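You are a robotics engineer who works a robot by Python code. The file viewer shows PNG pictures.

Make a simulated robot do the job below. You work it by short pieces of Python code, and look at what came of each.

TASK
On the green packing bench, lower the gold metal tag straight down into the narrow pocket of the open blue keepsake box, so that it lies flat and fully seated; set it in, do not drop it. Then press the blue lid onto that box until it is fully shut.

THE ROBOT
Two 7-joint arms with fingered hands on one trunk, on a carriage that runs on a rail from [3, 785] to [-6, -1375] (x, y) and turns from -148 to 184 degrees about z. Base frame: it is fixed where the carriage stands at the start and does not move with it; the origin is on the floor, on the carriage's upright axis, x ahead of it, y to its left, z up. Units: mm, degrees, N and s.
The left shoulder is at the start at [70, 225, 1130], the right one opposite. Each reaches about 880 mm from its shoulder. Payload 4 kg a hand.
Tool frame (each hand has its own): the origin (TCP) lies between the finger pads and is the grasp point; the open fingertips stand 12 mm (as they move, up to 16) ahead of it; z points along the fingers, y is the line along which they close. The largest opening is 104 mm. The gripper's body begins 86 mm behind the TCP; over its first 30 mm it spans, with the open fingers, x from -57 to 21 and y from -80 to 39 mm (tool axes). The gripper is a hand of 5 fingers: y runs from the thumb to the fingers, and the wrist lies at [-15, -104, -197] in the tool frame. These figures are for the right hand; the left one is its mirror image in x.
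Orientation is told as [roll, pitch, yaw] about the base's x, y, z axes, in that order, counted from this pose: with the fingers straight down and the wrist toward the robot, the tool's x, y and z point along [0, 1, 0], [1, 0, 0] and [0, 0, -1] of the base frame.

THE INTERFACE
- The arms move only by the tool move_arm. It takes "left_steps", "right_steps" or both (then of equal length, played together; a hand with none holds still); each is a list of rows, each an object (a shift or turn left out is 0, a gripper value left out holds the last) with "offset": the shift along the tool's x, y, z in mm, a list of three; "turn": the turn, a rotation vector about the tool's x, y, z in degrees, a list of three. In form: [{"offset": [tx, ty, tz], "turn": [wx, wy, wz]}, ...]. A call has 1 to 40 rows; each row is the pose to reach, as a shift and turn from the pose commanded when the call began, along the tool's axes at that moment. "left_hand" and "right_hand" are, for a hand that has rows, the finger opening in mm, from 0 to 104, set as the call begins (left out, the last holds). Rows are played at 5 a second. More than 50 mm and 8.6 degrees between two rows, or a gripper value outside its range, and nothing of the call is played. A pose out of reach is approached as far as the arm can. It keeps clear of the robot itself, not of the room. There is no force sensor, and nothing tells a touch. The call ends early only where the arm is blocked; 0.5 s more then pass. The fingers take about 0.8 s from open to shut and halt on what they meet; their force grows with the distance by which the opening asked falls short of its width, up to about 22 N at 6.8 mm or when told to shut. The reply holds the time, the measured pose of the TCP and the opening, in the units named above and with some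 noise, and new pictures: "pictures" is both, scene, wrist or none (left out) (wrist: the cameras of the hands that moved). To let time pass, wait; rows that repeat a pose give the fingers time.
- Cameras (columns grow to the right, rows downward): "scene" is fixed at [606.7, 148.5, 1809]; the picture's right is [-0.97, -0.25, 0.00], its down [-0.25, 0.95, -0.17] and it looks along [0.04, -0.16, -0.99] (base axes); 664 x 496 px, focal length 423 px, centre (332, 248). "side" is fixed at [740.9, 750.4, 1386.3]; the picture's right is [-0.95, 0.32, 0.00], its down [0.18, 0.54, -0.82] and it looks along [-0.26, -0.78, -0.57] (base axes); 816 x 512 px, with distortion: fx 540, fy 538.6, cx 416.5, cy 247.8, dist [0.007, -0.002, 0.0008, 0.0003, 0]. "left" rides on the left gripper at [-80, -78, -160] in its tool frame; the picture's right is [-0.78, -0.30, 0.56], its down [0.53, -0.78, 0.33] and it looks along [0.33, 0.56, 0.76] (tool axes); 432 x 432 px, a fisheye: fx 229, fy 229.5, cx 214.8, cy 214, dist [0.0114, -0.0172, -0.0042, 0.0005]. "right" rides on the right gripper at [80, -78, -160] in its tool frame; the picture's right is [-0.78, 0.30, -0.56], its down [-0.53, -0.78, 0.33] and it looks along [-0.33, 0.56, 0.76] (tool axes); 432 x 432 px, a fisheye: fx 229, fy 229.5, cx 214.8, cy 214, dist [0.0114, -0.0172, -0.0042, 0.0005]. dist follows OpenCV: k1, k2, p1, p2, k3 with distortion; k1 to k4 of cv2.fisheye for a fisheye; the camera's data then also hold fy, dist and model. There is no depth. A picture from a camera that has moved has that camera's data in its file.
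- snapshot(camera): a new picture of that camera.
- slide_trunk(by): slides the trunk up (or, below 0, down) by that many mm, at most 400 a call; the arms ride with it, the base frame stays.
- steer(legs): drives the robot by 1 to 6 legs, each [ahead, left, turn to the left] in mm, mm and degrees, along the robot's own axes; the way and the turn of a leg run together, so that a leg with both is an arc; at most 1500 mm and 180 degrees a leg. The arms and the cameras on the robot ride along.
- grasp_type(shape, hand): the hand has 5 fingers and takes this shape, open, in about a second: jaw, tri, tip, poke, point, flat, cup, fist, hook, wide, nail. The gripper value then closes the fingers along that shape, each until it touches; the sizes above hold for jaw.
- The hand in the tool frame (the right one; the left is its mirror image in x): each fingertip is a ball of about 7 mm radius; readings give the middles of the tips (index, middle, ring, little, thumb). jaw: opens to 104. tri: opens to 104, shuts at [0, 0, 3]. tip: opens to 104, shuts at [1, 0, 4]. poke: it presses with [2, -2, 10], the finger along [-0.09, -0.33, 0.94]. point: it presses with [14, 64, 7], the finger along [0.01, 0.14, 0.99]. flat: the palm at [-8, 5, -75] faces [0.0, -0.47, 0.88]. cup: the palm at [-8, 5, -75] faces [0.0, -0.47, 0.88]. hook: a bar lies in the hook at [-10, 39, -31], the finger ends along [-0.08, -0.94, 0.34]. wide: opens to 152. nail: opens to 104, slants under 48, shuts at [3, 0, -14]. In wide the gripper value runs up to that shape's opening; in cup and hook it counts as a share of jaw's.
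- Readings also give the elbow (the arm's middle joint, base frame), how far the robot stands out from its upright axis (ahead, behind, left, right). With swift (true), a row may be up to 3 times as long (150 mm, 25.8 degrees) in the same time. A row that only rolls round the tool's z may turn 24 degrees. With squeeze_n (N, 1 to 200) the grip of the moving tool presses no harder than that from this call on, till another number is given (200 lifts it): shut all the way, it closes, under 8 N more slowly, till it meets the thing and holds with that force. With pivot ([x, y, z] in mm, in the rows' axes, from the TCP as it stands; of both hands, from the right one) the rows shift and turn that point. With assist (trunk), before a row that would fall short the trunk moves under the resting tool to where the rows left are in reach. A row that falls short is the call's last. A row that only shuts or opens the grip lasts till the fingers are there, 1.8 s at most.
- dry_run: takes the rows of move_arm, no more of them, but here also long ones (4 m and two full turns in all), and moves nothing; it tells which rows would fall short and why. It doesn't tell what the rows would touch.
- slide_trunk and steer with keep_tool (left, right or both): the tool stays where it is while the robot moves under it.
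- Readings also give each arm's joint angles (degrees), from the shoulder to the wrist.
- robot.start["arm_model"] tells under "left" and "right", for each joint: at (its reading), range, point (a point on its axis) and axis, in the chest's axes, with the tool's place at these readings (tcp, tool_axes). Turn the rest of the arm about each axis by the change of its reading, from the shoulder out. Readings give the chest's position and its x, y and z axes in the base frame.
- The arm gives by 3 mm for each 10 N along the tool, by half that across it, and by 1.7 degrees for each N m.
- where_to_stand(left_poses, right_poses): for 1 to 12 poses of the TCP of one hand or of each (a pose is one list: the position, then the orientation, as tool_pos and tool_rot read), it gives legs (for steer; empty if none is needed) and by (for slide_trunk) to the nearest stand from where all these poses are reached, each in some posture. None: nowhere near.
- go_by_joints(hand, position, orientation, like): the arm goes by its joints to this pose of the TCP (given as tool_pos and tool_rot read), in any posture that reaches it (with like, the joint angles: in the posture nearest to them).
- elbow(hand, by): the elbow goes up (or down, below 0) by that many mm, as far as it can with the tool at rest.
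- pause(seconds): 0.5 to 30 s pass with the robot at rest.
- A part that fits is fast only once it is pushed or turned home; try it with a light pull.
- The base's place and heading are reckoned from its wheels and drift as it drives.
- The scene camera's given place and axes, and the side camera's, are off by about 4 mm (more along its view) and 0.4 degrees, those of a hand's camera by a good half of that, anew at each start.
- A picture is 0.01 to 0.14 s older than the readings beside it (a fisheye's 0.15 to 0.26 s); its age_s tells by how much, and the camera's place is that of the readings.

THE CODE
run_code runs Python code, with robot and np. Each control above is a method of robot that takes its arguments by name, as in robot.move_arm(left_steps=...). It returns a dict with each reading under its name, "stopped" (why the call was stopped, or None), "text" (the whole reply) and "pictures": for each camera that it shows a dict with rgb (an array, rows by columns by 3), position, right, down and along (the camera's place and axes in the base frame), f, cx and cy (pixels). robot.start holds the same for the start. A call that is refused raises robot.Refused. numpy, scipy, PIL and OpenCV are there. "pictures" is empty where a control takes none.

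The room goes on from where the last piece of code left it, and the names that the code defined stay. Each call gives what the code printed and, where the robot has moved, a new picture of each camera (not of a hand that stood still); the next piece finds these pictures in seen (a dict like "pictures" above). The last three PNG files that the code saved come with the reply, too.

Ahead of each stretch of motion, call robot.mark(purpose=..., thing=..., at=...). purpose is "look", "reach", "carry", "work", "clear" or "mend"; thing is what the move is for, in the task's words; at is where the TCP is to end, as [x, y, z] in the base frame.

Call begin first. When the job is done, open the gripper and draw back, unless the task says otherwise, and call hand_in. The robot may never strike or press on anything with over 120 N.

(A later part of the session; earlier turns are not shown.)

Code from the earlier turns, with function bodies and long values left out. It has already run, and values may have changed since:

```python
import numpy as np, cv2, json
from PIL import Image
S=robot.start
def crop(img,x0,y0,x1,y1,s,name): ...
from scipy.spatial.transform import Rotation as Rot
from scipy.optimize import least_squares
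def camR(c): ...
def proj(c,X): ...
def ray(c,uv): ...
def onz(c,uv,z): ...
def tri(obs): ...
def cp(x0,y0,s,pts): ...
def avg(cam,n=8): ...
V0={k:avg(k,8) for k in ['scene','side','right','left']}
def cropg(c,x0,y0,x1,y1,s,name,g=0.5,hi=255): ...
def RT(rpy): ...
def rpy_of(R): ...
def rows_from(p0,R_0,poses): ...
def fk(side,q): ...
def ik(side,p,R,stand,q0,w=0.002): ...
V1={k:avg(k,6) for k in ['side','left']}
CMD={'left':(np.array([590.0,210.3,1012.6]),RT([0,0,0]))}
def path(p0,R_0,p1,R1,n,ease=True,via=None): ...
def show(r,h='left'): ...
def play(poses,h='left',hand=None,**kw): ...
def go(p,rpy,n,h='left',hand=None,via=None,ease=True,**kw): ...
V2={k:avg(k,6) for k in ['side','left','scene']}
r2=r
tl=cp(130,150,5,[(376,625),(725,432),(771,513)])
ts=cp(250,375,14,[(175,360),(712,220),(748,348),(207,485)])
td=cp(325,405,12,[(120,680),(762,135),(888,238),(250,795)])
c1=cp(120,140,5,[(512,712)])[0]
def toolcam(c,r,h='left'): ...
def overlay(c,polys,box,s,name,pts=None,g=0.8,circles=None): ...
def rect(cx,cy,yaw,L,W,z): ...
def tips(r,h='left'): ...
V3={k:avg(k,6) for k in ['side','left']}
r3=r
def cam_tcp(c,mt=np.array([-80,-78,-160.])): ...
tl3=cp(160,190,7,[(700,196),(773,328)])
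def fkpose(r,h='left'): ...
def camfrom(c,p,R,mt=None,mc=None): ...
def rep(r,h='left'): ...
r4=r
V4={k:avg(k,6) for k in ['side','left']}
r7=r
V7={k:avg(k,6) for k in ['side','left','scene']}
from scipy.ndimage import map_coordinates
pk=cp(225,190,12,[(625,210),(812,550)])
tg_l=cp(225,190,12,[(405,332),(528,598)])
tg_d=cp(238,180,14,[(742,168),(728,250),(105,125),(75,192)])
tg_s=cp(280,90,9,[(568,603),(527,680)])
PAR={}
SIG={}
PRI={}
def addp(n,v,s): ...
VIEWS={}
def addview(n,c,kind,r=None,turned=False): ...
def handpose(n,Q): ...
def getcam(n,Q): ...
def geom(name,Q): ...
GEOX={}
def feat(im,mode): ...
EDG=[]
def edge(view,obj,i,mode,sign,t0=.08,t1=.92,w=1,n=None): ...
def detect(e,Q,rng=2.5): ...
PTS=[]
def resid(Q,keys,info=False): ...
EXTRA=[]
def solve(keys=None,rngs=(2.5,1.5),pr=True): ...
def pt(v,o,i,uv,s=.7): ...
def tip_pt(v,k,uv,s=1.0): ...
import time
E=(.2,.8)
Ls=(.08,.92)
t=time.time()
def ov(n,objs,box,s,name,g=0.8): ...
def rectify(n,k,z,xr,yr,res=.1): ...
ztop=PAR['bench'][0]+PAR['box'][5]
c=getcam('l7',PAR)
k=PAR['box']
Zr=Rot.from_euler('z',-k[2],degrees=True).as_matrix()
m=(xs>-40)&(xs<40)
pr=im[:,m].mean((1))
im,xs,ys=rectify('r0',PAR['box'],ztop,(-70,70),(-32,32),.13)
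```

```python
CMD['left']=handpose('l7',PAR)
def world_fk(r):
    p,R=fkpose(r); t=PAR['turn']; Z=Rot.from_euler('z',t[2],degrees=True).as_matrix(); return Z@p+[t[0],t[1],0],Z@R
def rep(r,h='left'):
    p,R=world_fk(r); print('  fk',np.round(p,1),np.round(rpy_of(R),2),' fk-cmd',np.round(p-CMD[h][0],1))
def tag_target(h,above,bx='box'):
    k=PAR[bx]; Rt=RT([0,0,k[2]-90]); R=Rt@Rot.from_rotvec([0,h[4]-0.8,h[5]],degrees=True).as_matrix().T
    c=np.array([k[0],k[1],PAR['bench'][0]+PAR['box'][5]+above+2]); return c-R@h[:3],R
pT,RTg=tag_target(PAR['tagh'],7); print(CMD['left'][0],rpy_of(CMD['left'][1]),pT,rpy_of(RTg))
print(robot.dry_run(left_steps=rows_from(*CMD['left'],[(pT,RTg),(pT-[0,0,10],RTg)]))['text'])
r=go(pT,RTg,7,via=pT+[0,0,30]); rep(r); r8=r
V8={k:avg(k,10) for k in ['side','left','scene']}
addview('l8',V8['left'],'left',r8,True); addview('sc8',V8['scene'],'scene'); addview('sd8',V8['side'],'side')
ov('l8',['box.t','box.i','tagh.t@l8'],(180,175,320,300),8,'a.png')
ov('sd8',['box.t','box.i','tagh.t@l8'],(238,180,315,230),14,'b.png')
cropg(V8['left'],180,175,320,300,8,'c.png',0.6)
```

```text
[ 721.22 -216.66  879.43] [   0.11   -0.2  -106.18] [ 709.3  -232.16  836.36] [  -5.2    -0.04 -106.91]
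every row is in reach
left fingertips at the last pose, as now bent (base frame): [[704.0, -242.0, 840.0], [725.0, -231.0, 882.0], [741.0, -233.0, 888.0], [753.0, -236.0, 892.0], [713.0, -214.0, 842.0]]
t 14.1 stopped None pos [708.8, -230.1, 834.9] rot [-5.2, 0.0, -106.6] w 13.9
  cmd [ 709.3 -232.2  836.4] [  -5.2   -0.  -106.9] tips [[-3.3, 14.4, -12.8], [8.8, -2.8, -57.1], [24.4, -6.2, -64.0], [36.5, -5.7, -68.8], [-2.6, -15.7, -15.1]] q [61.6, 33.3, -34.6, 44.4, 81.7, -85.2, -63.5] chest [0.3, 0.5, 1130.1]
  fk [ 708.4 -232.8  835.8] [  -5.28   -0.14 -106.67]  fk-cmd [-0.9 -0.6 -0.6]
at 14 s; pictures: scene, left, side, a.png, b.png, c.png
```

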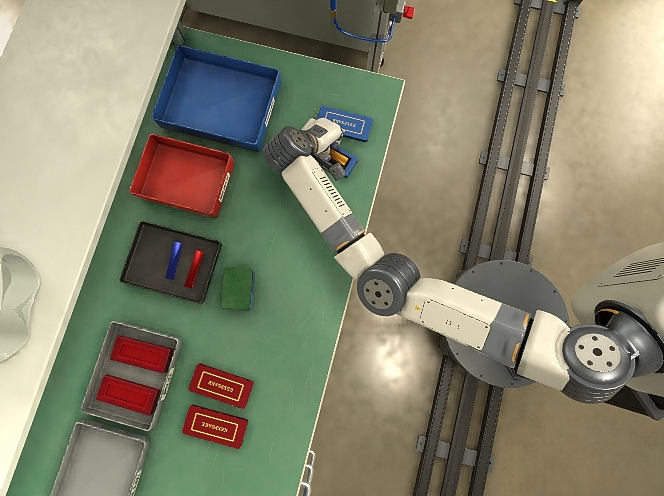

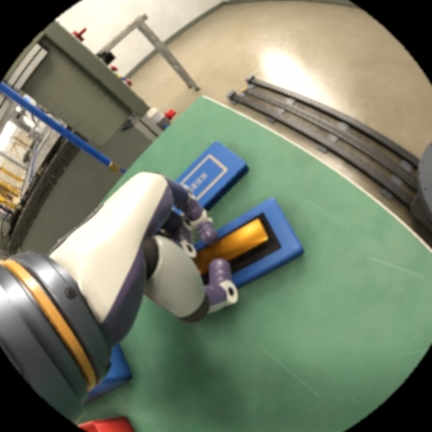

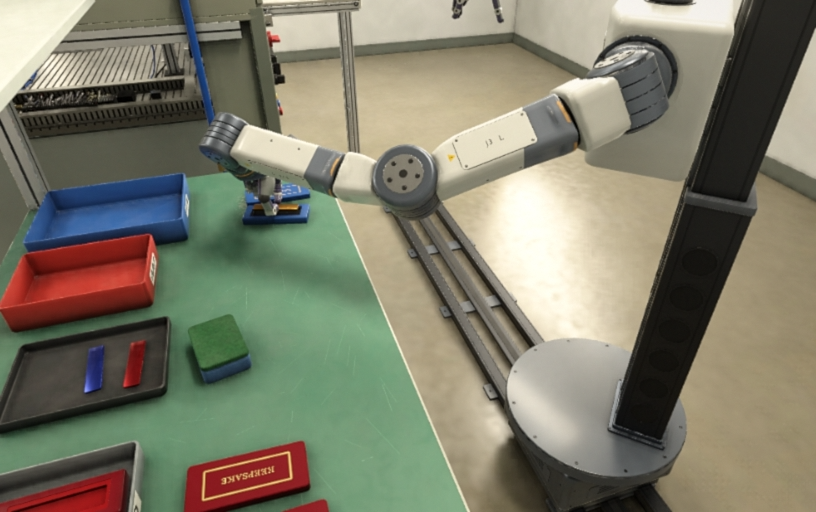

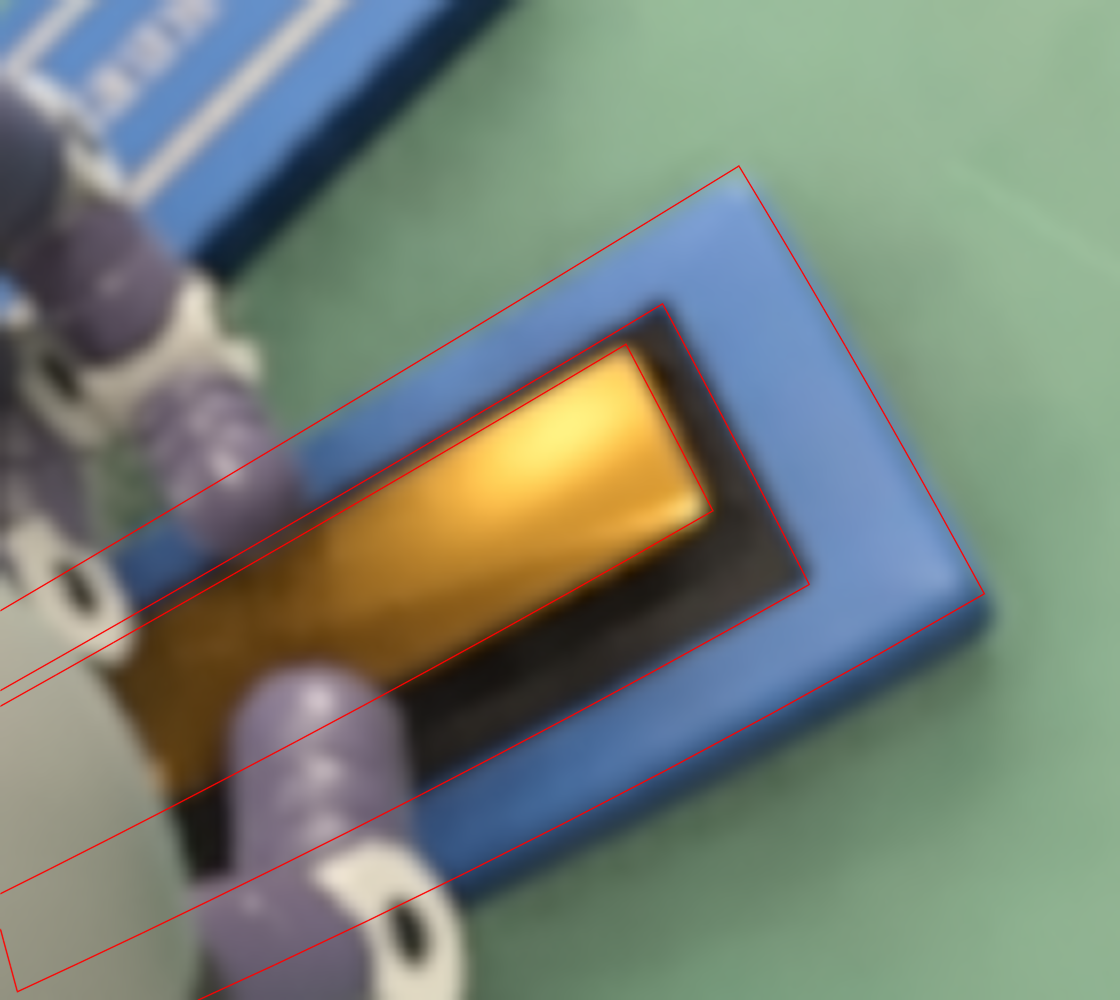

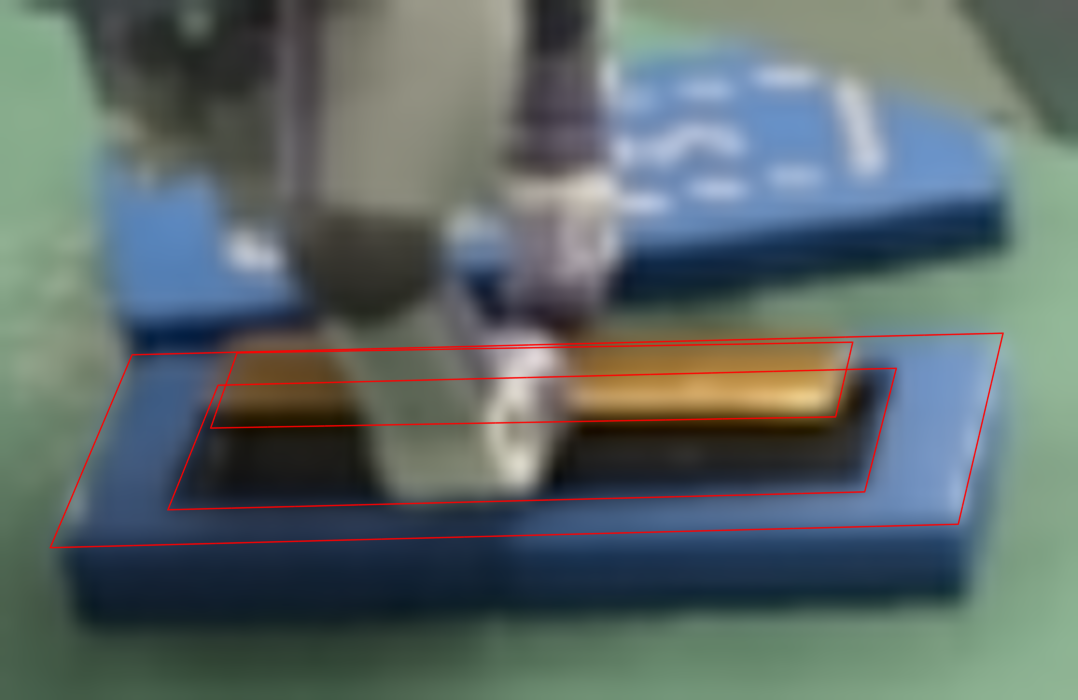

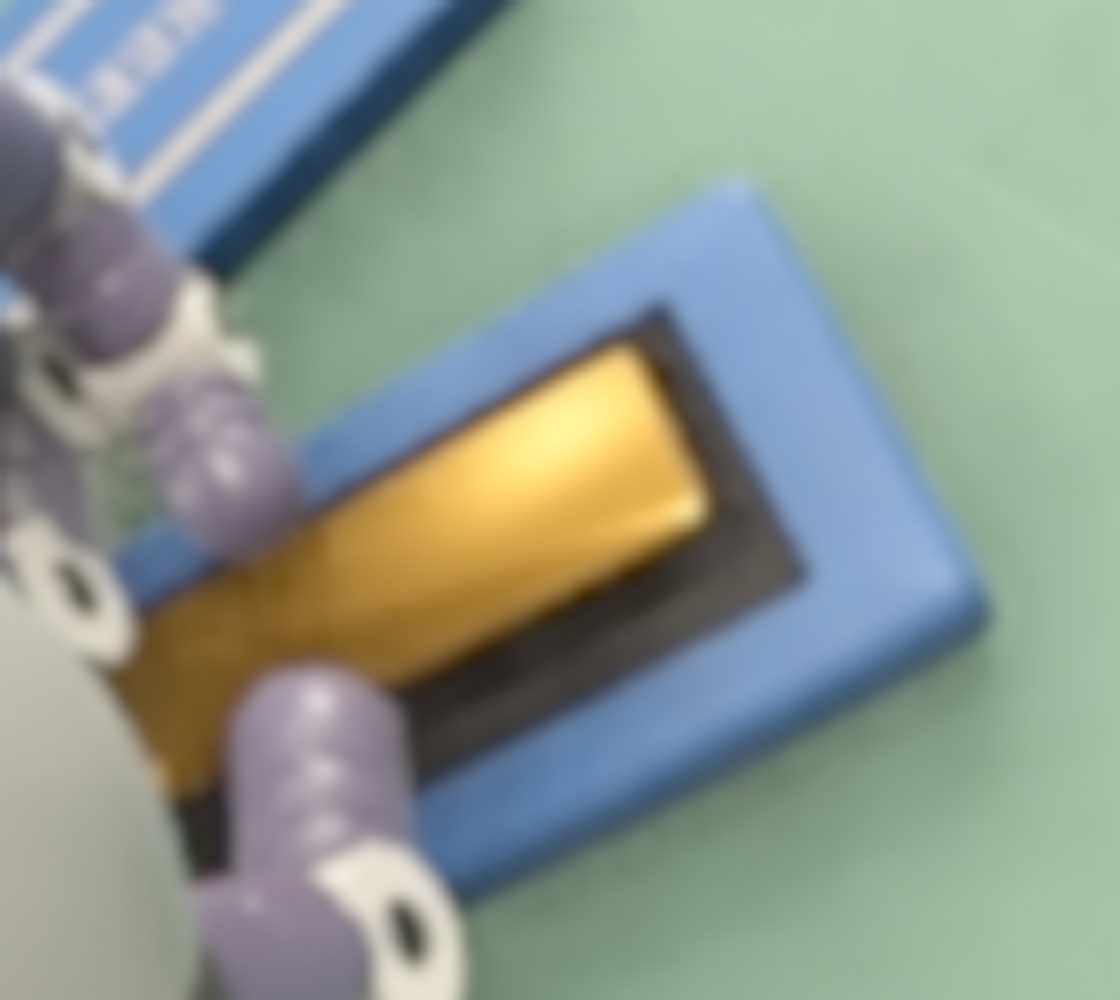

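```python
for e in EDG: e['fix']=True
addp('tagh8',PAR['tagh'],[1.5,1.5,2,3,3,2])
EXTRA.append(lambda Q:(Q['tagh8']-Q['tagh'])/[.4,.4,.4,.7,1.5,.7])
def boxedges(v,b='box'):
    edge(v,b+'.i',2,'b',1,.12,.88); edge(v,b+'.i',3,'b',1,.04,.48); edge(v,b+'.i',1,'b',1,.9,.98,w=.6)
    edge(v,b+'.t',2,'bg',-1,.12,.85); edge(v,b+'.t',1,'bg',-1,.6,.95); edge(v,b+'.b',3,'g',1,.05,.5); edge(v,b+'.t',3,'b',-1,.05,.5,w=.5)
boxedges('l8')
edge('l8','lid.t',2,'bg',-1,.12,.85); edge('l8','lid.t',1,'bg',-1,.6,.95); edge('l8','lid.t',3,'b',-1,.05,.45); edge('l8','lid.b',3,'g',1,.05,.45)
edge('l8','lid.f',2,'r',0,.2,.8); edge('l8','lid.f',1,'r',0,.55,.92); edge('l8','lid.f',3,'r',0,.08,.45)
def tagedges(t,l,sdv,scv):
    o=t+'.t@'+l
    edge(l,o,1,'rb',-1,.58,.95); edge(l,o,2,'rb',-1,*E); edge(l,o,3,'rb',-1,.05,.42,w=.6); edge(l,o,1,'rb',-1,.28,.42,w=.6)
    if sdv:
        edge(sdv,o,0,'rb',-1,*E); edge(sdv,o,2,'rb',-1,*E)
        for a,b_,i in [(.04,.15,1),(.62,.95,1),(.05,.38,3),(.82,.95,3)]: edge(sdv,o,i,'rb',-1,a,b_,w=.7)
    if scv: edge(scv,o,1,'rb',-1,.6,.95); edge(scv,o,2,'rb',-1,*E); edge(scv,o,3,'rb',-1,.05,.35)
tagedges('tagh8','l8','sd8','sc8')
solve(rngs=(2,))
def tag_in_box(t,l,b='box'):
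    k=PAR[b]; Zr=Rot.from_euler('z',-k[2],degrees=True).as_matrix()
    G=(geom(t+'.t@'+l,PAR)-[k[0],k[1],PAR['bench'][0]+PAR['box'][5]])@Zr.T
    d=(G[0]+G[1]-G[2]-G[3])/2
    print(G,'centre',G.mean(0),'yaw',np.degrees(np.arctan2(d[1],d[0])),'tilt',np.degrees(np.arctan2(d[2],d[0]))); return G
tag_in_box('tagh8','l8')
for x in resid(PAR,[],True):
    if x[1]!='pt' and x[0][-1]=='8': print(x)
ov('l8',['box.t','box.i','tagh8.t@l8'],(180,175,320,300),8,'a.png')
ov('sc8',['box.t','box.i','tagh8.t@l8'],(310,135,365,185),18,'b.png')
```

```text
scene [0.68 0.01 5.16 0.12 0.04 0.02] +- [2.58 2.56 2.79 0.14 0.16 0.13]
side [ 0.37 -0.86 -3.87 -0.03 -0.06 -0.15] +- [1.87 2.22 2.63 0.13 0.13 0.14]
left [-0.43  0.53  0.34 -0.12  0.17  0.1 ] +- [0.72 0.78 1.31 0.17 0.17 0.16]
right [ 1.1   0.32  0.67  0.06 -0.05 -0.  ] +- [1.96 1.88 2.   0.19 0.2  0.18]
turn [-0.24  0.12 -0.35] +- [1.32 1.75 0.17]
bench [818.58] +- [1.28]
box [ 709.5  -231.01  -15.94  127.26   54.33   14.32] +- [1.48 1.91 0.19 0.6  0.43 0.46]
ins [98.35 35.25] +- [0.5  0.31]
lid [ 697.84 -320.72   -0.39  133.45   61.38   10.77] +- [1.61 2.13 0.21 0.66 0.48 0.36]
frm [94.55 35.07] +- [0.51 0.41]
tag0 [667.73 346.75  27.77  88.24  20.23   1.6 ] +- [0.91 0.63 0.24 0.44 0.23 0.83]
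tagh [-0.65 -1.4  -5.87 -2.84  6.26 -1.  ] +- [0.71 0.74 1.18 1.43 0.77 0.57]
hl1 [-0.01  0.01  0.    0.    0.    0.  ] +- [0.45 0.45 0.45 0.06 0.06 0.06]
hl2 [ 0.34  0.14  0.2   0.   -0.    0.  ] +- [0.35 0.33 0.43 0.06 0.06 0.06]
hl3 [-0.25 -0.27  0.02 -0.    0.    0.  ] +- [0.33 0.33 0.42 0.06 0.06 0.06]
hl4 [-0.05  0.14 -0.08 -0.    0.    0.  ] +- [0.33 0.33 0.42 0.06 0.06 0.06]
hl7 [-0.28  0.05 -0.26 -0.01  0.01 -0.01] +- [0.35 0.35 0.39 0.06 0.06 0.06]
hl8 [ 0.27 -0.04  0.11  0.   -0.01 -0.  ] +- [0.36 0.35 0.37 0.06 0.06 0.06]
tagh8 [-0.74 -0.76 -6.32 -3.1   7.56 -1.04] +- [0.7  0.71 1.15 1.41 0.78 0.55]
[[ 43.82   9.15  10.49]
 [ 43.95 -11.04  11.62]
 [-44.22 -11.81   8.16]
 [-44.35   8.38   7.03]] centre [-0.2  -1.33  9.32] yaw 0.5002748633344263 tilt 2.248474056950243
('l8', 'box.i', 2, 7, np.float64(0.0), np.float64(0.06))
('l8', 'box.i', 3, 8, np.float64(-0.17), np.float64(0.07))
('l8', 'box.i', 1, 2, np.float64(0.52), np.float64(0.05))
('l8', 'box.t', 2, 8, np.float64(0.04), np.float64(0.06))
('l8', 'box.t', 1, 8, np.float64(-0.34), np.float64(0.04))
('l8', 'box.b', 3, 8, np.float64(-0.03), np.float64(0.05))
('l8', 'box.t', 3, 8, np.float64(0.48), np.float64(0.15))
('l8', 'lid.t', 2, 7, np.float64(0.01), np.float64(0.11))
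('l8', 'lid.t', 1, 8, np.float64(-0.34), np.float64(0.06))
('l8', 'lid.t', 3, 8, np.float64(0.27), np.float64(0.08))
('l8', 'lid.b', 3, 8, np.float64(-0.09), np.float64(0.05))
('l8', 'lid.f', 2, 3, np.float64(0.06), np.float64(0.04))
('l8', 'lid.f', 1, 7, np.float64(0.34), np.float64(0.05))
('l8', 'lid.f', 3, 8, np.float64(-0.29), np.float64(0.04))
('l8', 'tagh8.t@l8', 1, 8, np.float64(0.24), np.float64(0.09))
('l8', 'tagh8.t@l8', 2, 3, np.float64(0.01), np.float64(0.18))
('l8', 'tagh8.t@l8', 3, 8, np.float64(0.39), np.float64(0.13))
('l8', 'tagh8.t@l8', 1, 3, np.float64(0.14), np.float64(0.13))
('sd8', 'tagh8.t@l8', 0, 2, np.float64(0.08), np.float64(0.06))
('sd8', 'tagh8.t@l8', 2, 2, np.float64(0.17), np.float64(0.01))
('sd8', 'tagh8.t@l8', 1, 2, np.float64(0.36), np.float64(0.22))
('sd8', 'tagh8.t@l8', 1, 3, np.float64(-0.12), np.float64(0.08))
('sd8', 'tagh8.t@l8', 3, 3, np.float64(-0.04), np.float64(0.01))
('sd8', 'tagh8.t@l8', 3, 2, np.float64(-0.08), np.float64(0.03))
('sc8', 'tagh8.t@l8', 1, 3, np.float64(0.12), np.float64(0.03))
('sc8', 'tagh8.t@l8', 2, 2, np.float64(-0.06), np.float64(0.05))
('sc8', 'tagh8.t@l8', 3, 2, np.float64(0.03), np.float64(0.08))
at 14 s; pictures: a.png, b.png
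```

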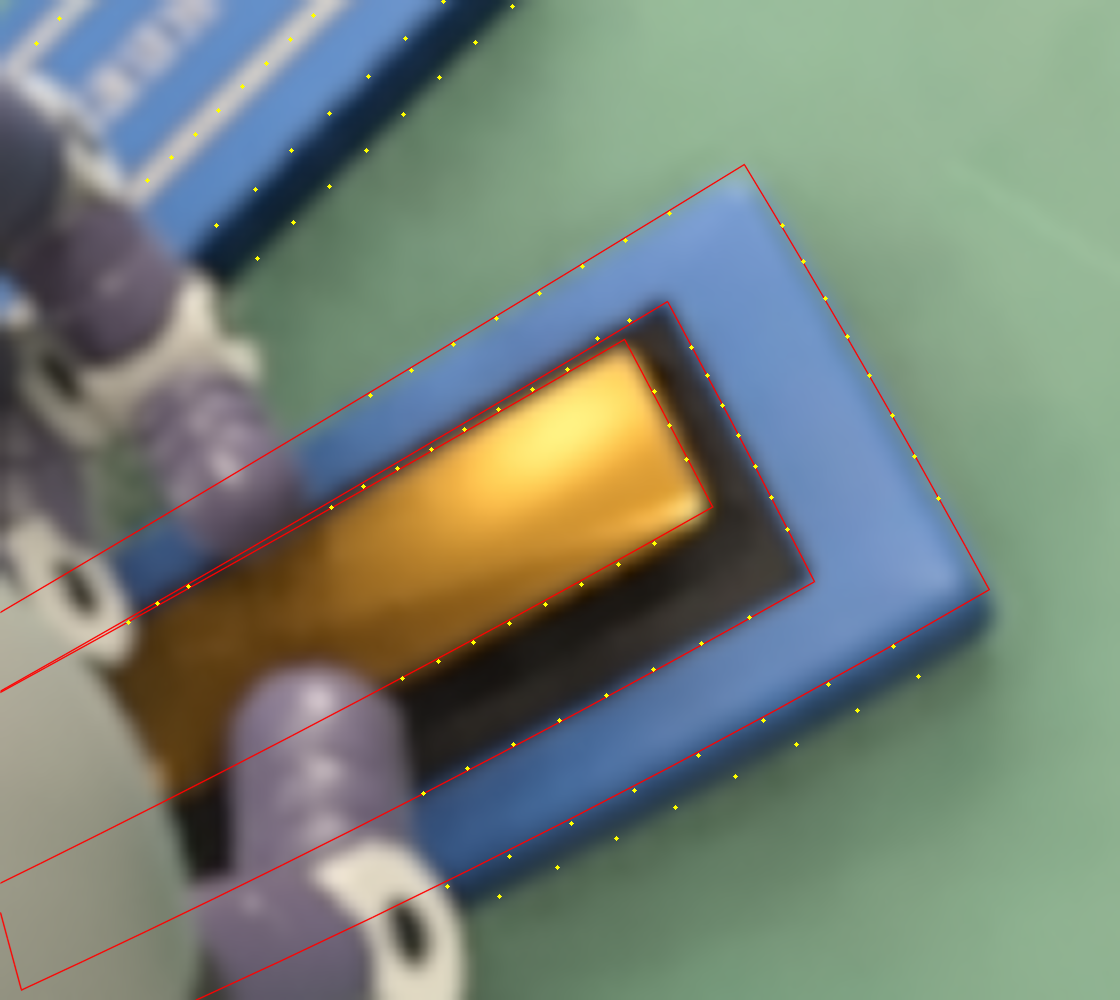

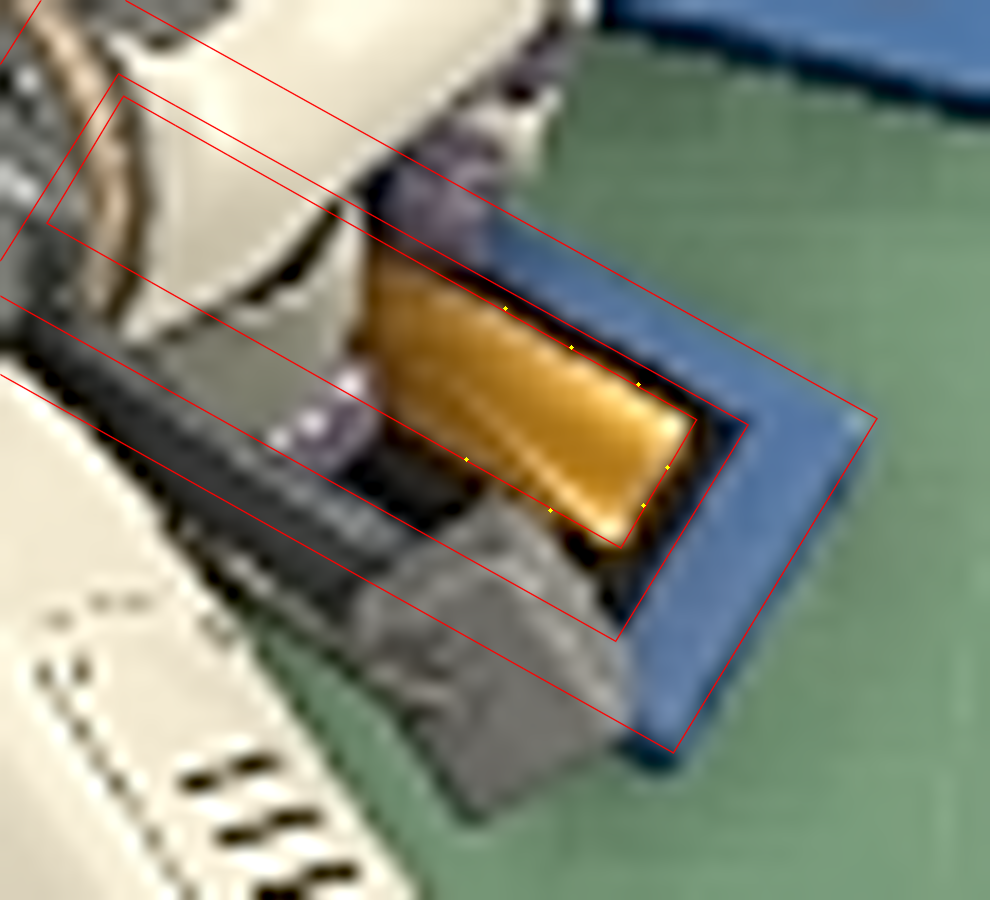

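```python
Zb=Rot.from_euler('z',PAR['box'][2],degrees=True).as_matrix()
p0,R_0=CMD['left']; R1=Rot.from_euler('z',-0.5,degrees=True).as_matrix()@R_0; d=Zb@np.array([0.2,1.3,0])
r=play([(p0+d+[0,0,-z],R1) for z in (1.5,3.5,5.2,6.3)]); rep(r); r9=r
V9={k:avg(k,10) for k in ['side','left','scene']}
addview('l9',V9['left'],'left',r9,True); addview('sc9',V9['scene'],'scene'); addview('sd9',V9['side'],'side')
for e in EDG: e['fix']=True
addp('tagh9',PAR['tagh8'],[1.5,1.5,2,3,3,2]); EXTRA.append(lambda Q:(Q['tagh9']-Q['tagh8'])/[.4,.4,.4,.7,1.5,.7])
boxedges('l9'); tagedges('tagh9','l9','sd9','sc9')
solve(keys=['hl9','tagh9','tagh8','hl8','tagh','hl7','turn','left'],rngs=(2.5,1.5))
tag_in_box('tagh9','l9')
ov('l9',['box.t','box.i','tagh9.t@l9'],(180,175,320,300),8,'a.png')
ov('sd9',['box.t','box.i','tagh9.t@l9'],(238,180,315,230),14,'b.png')
cropg(V9['left'],190,195,300,290,10,'c.png',0.5)
```

```text
t 15.2 stopped None pos [710.9, -228.5, 830.2] rot [-5.2, -0.1, -107.1] w 13.9
  cmd [ 709.9 -231.   830.1] [  -5.2   -0.  -107.4] tips [[-3.3, 14.4, -12.8], [8.8, -2.8, -57.1], [24.4, -6.2, -64.0], [36.5, -5.7, -68.8], [-2.6, -15.7, -15.1]] q [61.4, 33.0, -34.6, 43.3, 81.7, -85.1, -65.1] chest [0.4, 0.5, 1130.1]
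  fk [ 709.2 -231.4  828.8] [  -5.22   -0.11 -107.37]  fk-cmd [-0.7 -0.4 -1.2]
hl9 [ 0.31 -0.25  0.2  -0.    0.01  0.02] +- [0.3  0.31 0.38 0.06 0.06 0.06]
tagh9 [-0.76 -1.02 -6.08 -3.97  7.34 -1.2 ] +- [0.23 0.34 0.48 1.08 0.83 0.52]
tagh8 [-0.74 -0.81 -6.29 -3.77  7.6  -1.09] +- [0.22 0.32 0.43 1.02 0.65 0.44]
hl8 [ 0.09  0.09  0.04  0.01 -0.01 -0.01] +- [0.29 0.3  0.33 0.06 0.06 0.06]
tagh [-0.66 -1.44 -5.88 -3.42  6.3  -1.01] +- [0.23 0.36 0.48 1.1  0.69 0.5 ]
hl7 [-0.43  0.15 -0.33 -0.01  0.01 -0.01] +- [0.31 0.32 0.36 0.06 0.06 0.06]
turn [-0.1  -0.23 -0.33] +- [0.54 1.41 0.12]
left [-0.61  0.49  0.13 -0.12  0.13  0.12] +- [0.47 0.43 0.42 0.12 0.13 0.11]
[[ 44.32  10.42   3.1 ]
 [ 44.29  -9.76   4.53]
 [-43.89  -9.84   1.36]
 [-43.86  10.33  -0.07]] centre [0.21 0.29 2.23] yaw 0.05418474438191727 tilt 2.0568460794291825
at 15 s; pictures: scene, left, side, a.png, b.png, c.png
```

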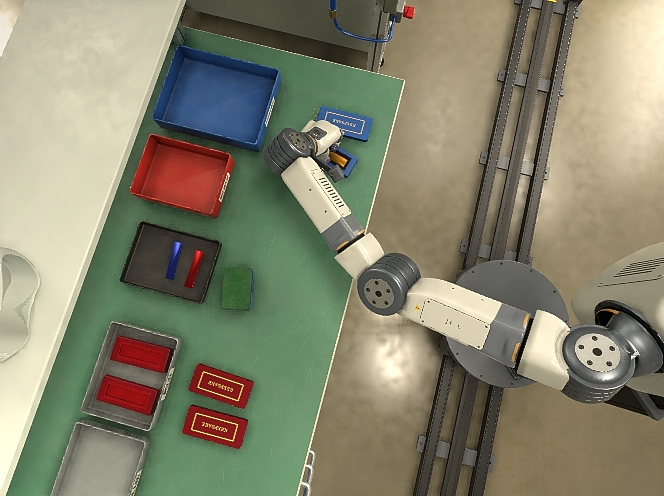

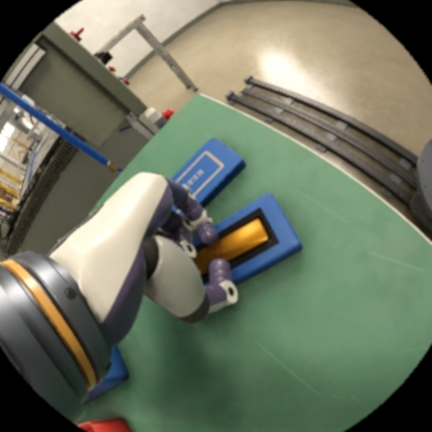

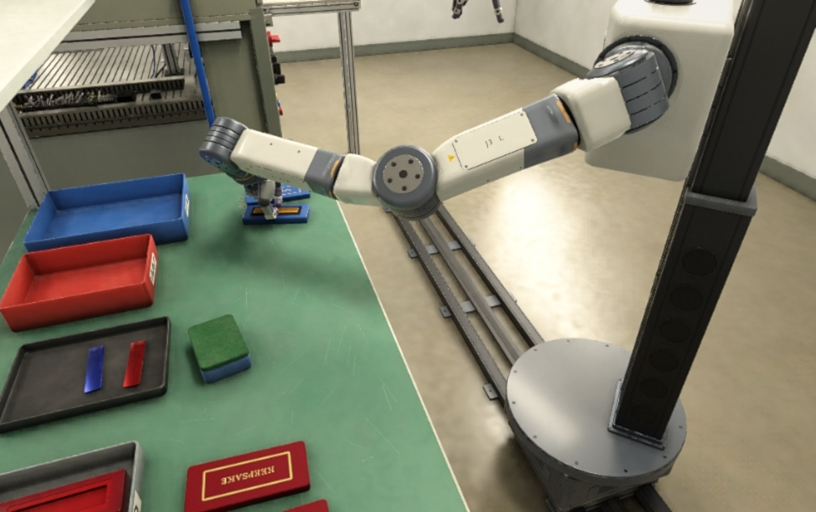

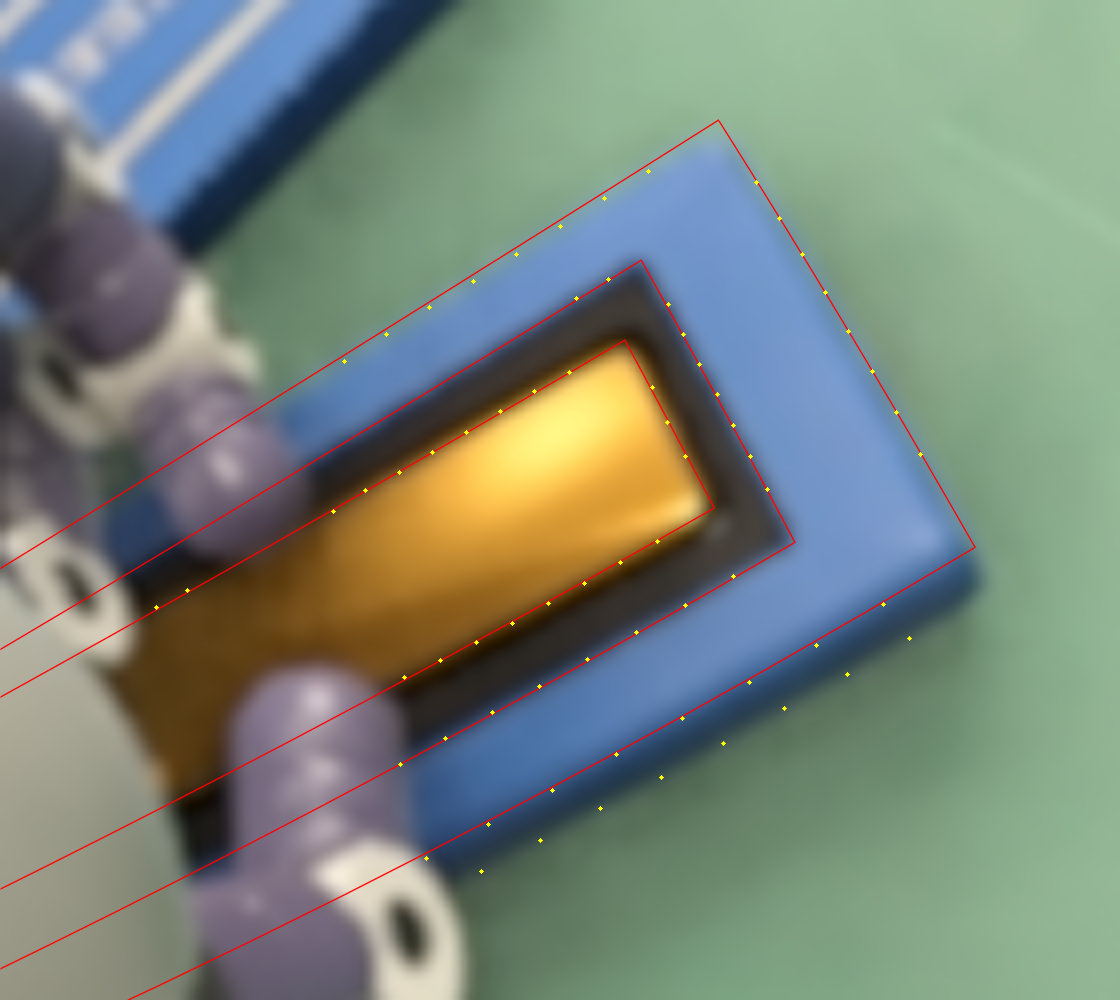

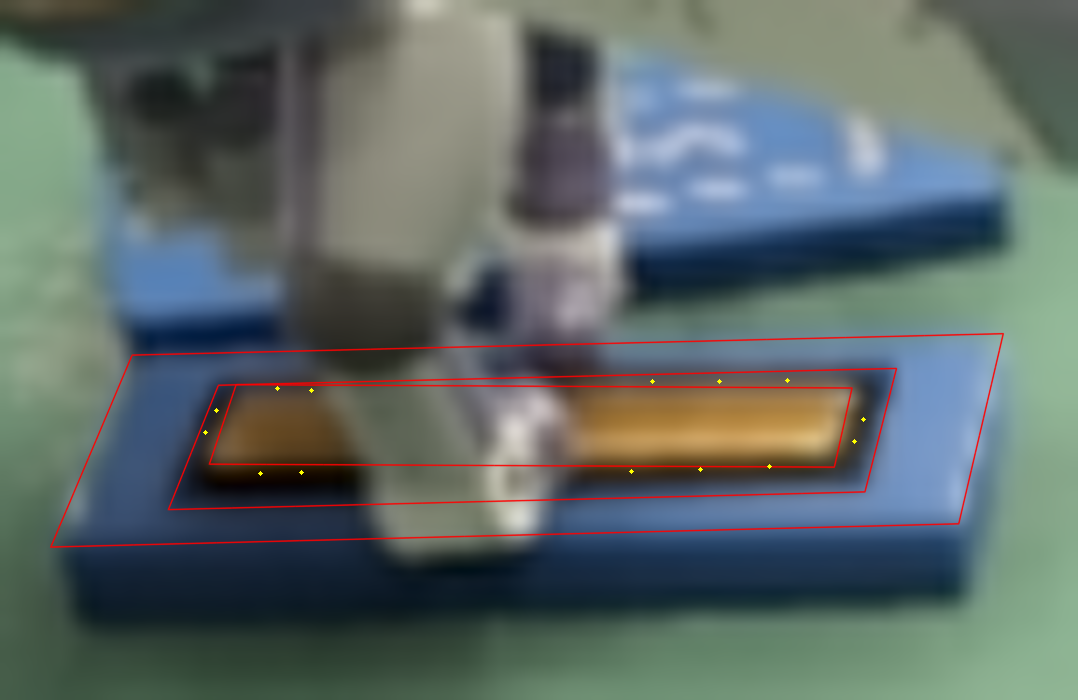

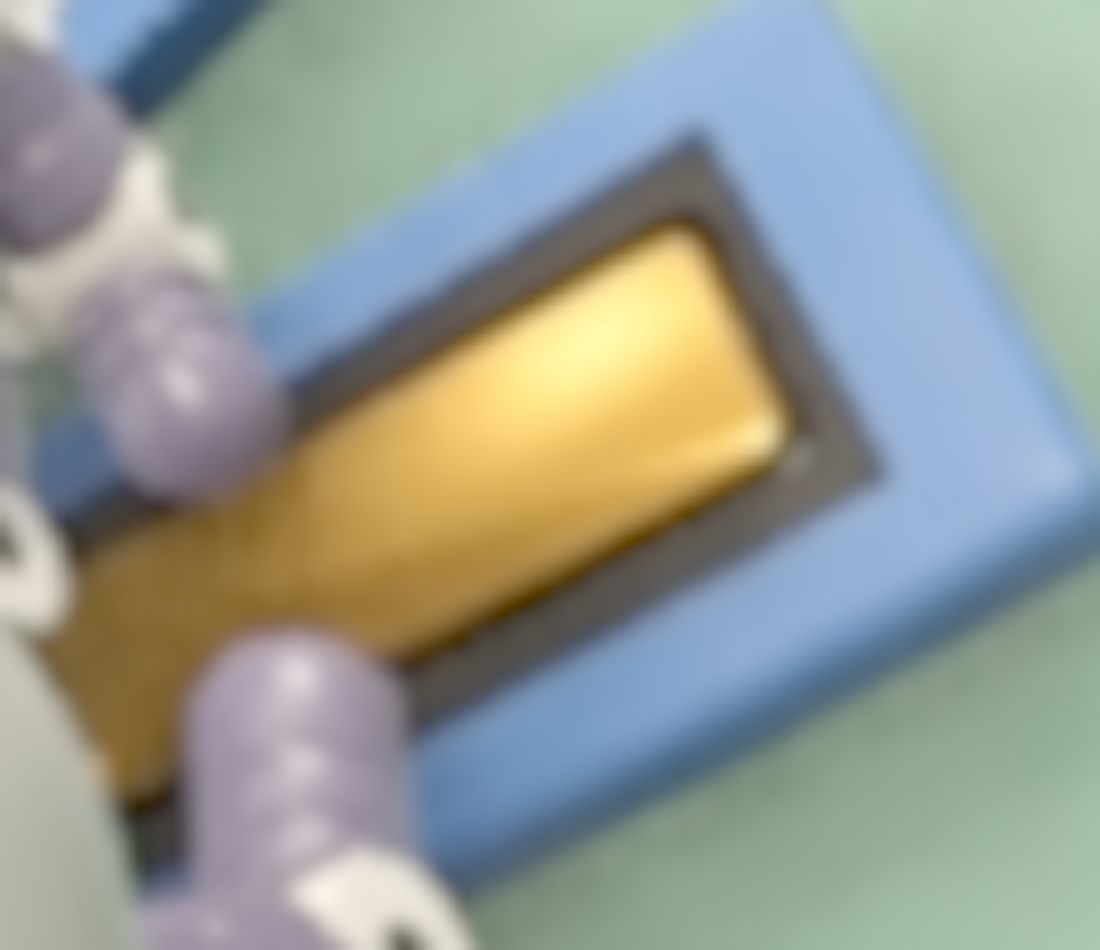

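```python
p0,R_0=CMD['left']
r=play([(p0+[0,0,-z],R_0) for z in (1.2,2.2)]); rep(r); r10=r
V10={k:avg(k,8) for k in ['side','left','scene']}
addview('l10',V10['left'],'left',r10,True); addview('sc10',V10['scene'],'scene'); addview('sd10',V10['side'],'side')
for e in EDG: e['fix']=True
addp('tagh10',PAR['tagh9'],[1.5,1.5,2,3,3,2]); EXTRA.append(lambda Q:(Q['tagh10']-Q['tagh9'])/[.4,.4,.4,.7,2,.7])
boxedges('l10'); tagedges('tagh10','l10','sd10','sc10')
solve(keys=['hl10','tagh10'],rngs=(2.5,1.5))
tag_in_box('tagh10','l10')
ov('sd10',['box.t','box.i','tagh10.t@l10'],(238,180,315,230),14,'b.png')
cropg(V10['left'],190,195,300,290,10,'c.png',0.5)
```

```text
t 16.0 stopped None pos [711.2, -227.9, 829.7] rot [-5.2, -0.1, -107.1] w 13.9
  cmd [ 709.9 -231.   827.9] [  -5.2   -0.  -107.4] tips [[-3.3, 14.4, -12.8], [8.8, -2.8, -57.1], [24.4, -6.2, -64.0], [36.5, -5.7, -68.8], [-2.6, -15.7, -15.1]] q [61.4, 33.0, -34.6, 43.1, 81.7, -85.0, -65.2] chest [0.1, 0.6, 1130.1]
  fk [ 709.8 -231.   828. ] [  -5.22   -0.11 -107.24]  fk-cmd [-0.1 -0.   0.2]
hl10 [-0.01 -0.09  0.17 -0.01  0.    0.  ] +- [0.13 0.18 0.35 0.06 0.06 0.06]
tagh10 [-0.6  -0.88 -6.21 -4.32  6.59 -1.76] +- [0.19 0.23 0.32 0.67 0.83 0.48]
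[[ 44.26  11.5    1.77]
 [ 44.47  -8.66   3.31]
 [-43.74  -9.75   1.32]
 [-43.95  10.42  -0.22]] centre [0.26 0.88 1.54] yaw 0.7057843898152433 tilt 1.2924896741739726
at 16 s; pictures: scene, side, b.png, c.png
```

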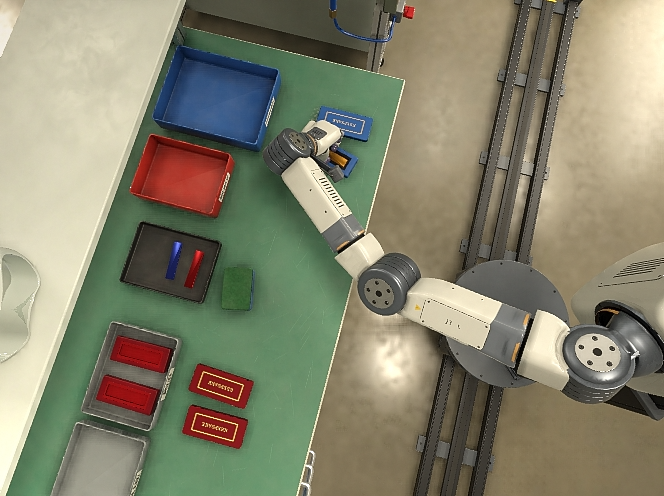

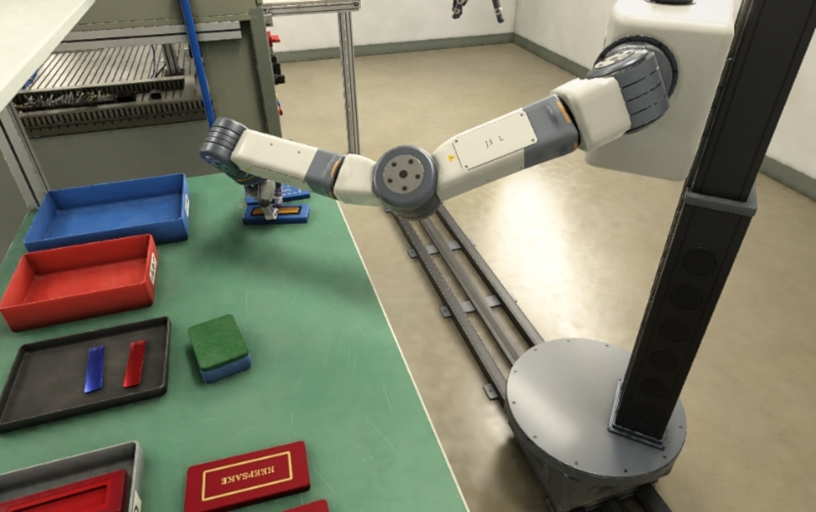

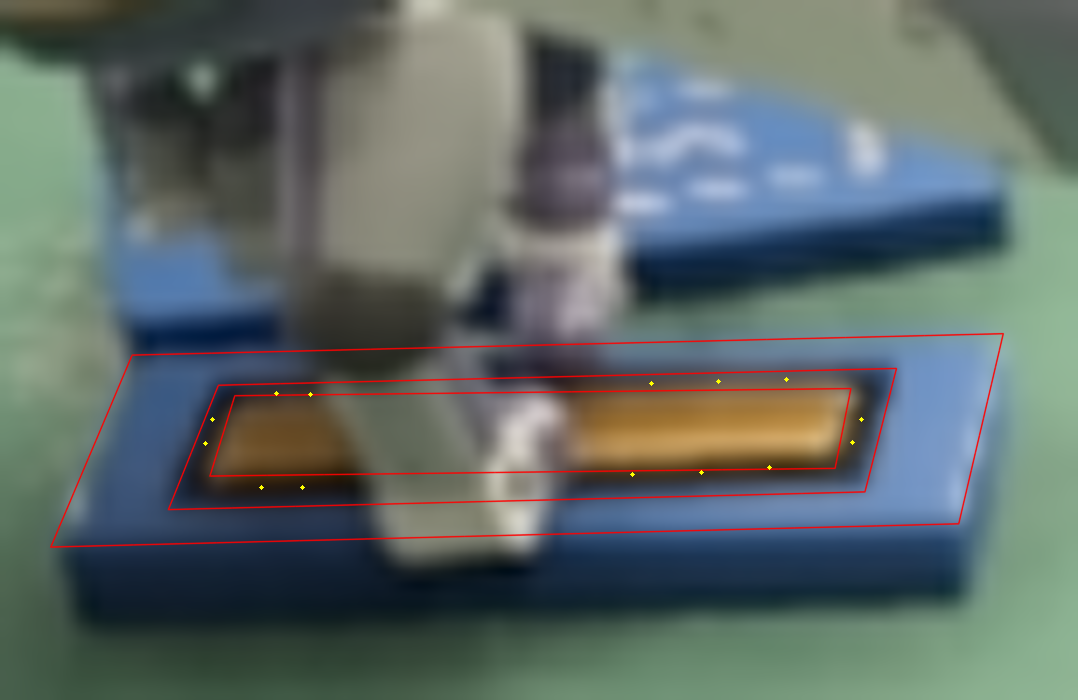

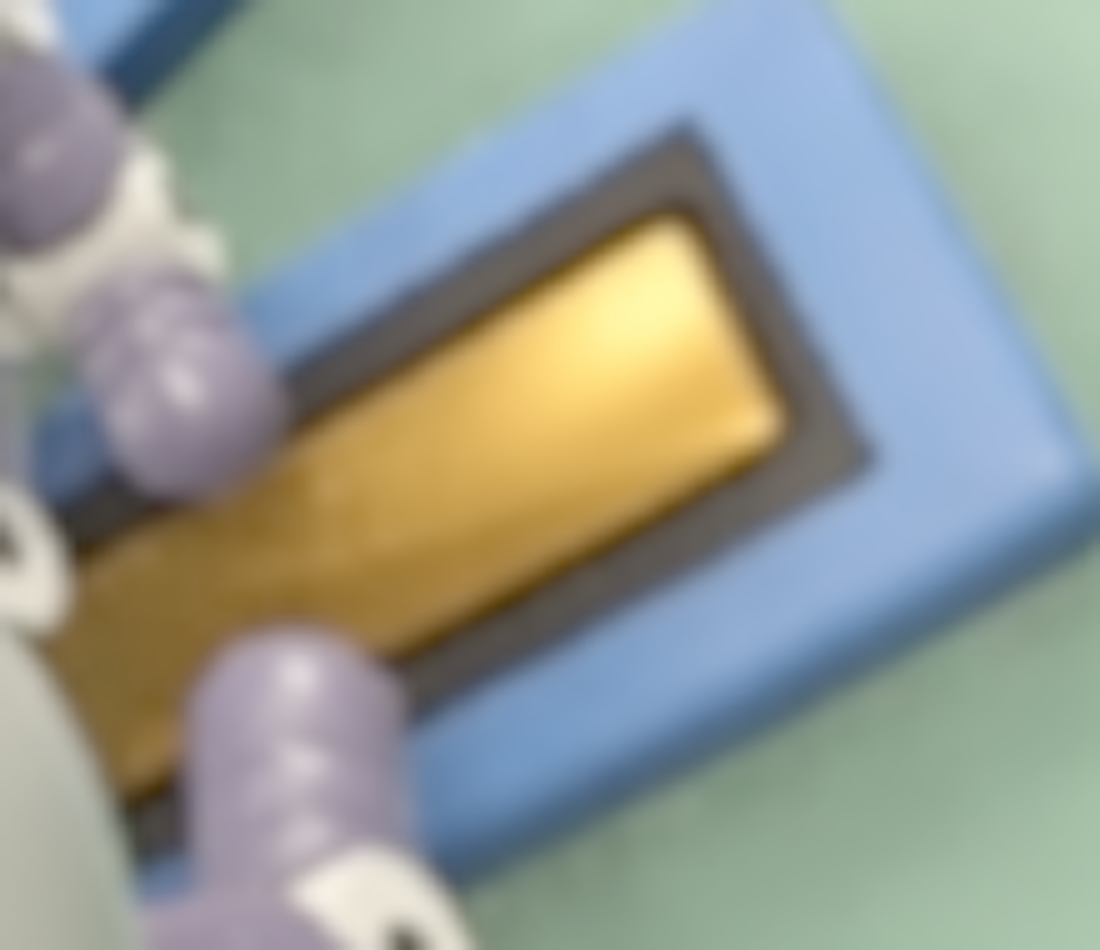

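```python
p0,R_0=CMD['left']
r=play([(p0,R_0)],hand=22); rep(r); r11=r
V11={k:avg(k,8) for k in ['side','left','scene']}
cropg(V11['side'],238,180,315,230,14,'b.png',0.7)
cropg(V11['left'],190,195,300,290,10,'c.png',0.5)
```

```text
t 17.1 stopped None pos [711.0, -227.8, 829.3] rot [-5.2, -0.1, -107.1] w 22.8
  cmd [ 709.9 -231.   827.9] [  -5.2   -0.  -107.4] tips [[-3.8, 17.8, -14.1], [8.8, -2.8, -57.1], [24.4, -6.2, -64.0], [36.5, -5.7, -68.8], [-3.3, -19.9, -14.9]] q [61.4, 32.9, -34.6, 43.1, 81.6, -85.0, -65.2] chest [0.1, 0.5, 1130.1]
  fk [ 709.3 -231.8  827.8] [  -5.21   -0.06 -107.32]  fk-cmd [-0.6 -0.8 -0.1]
at 17 s; pictures: scene, left, side, b.png, c.png
```

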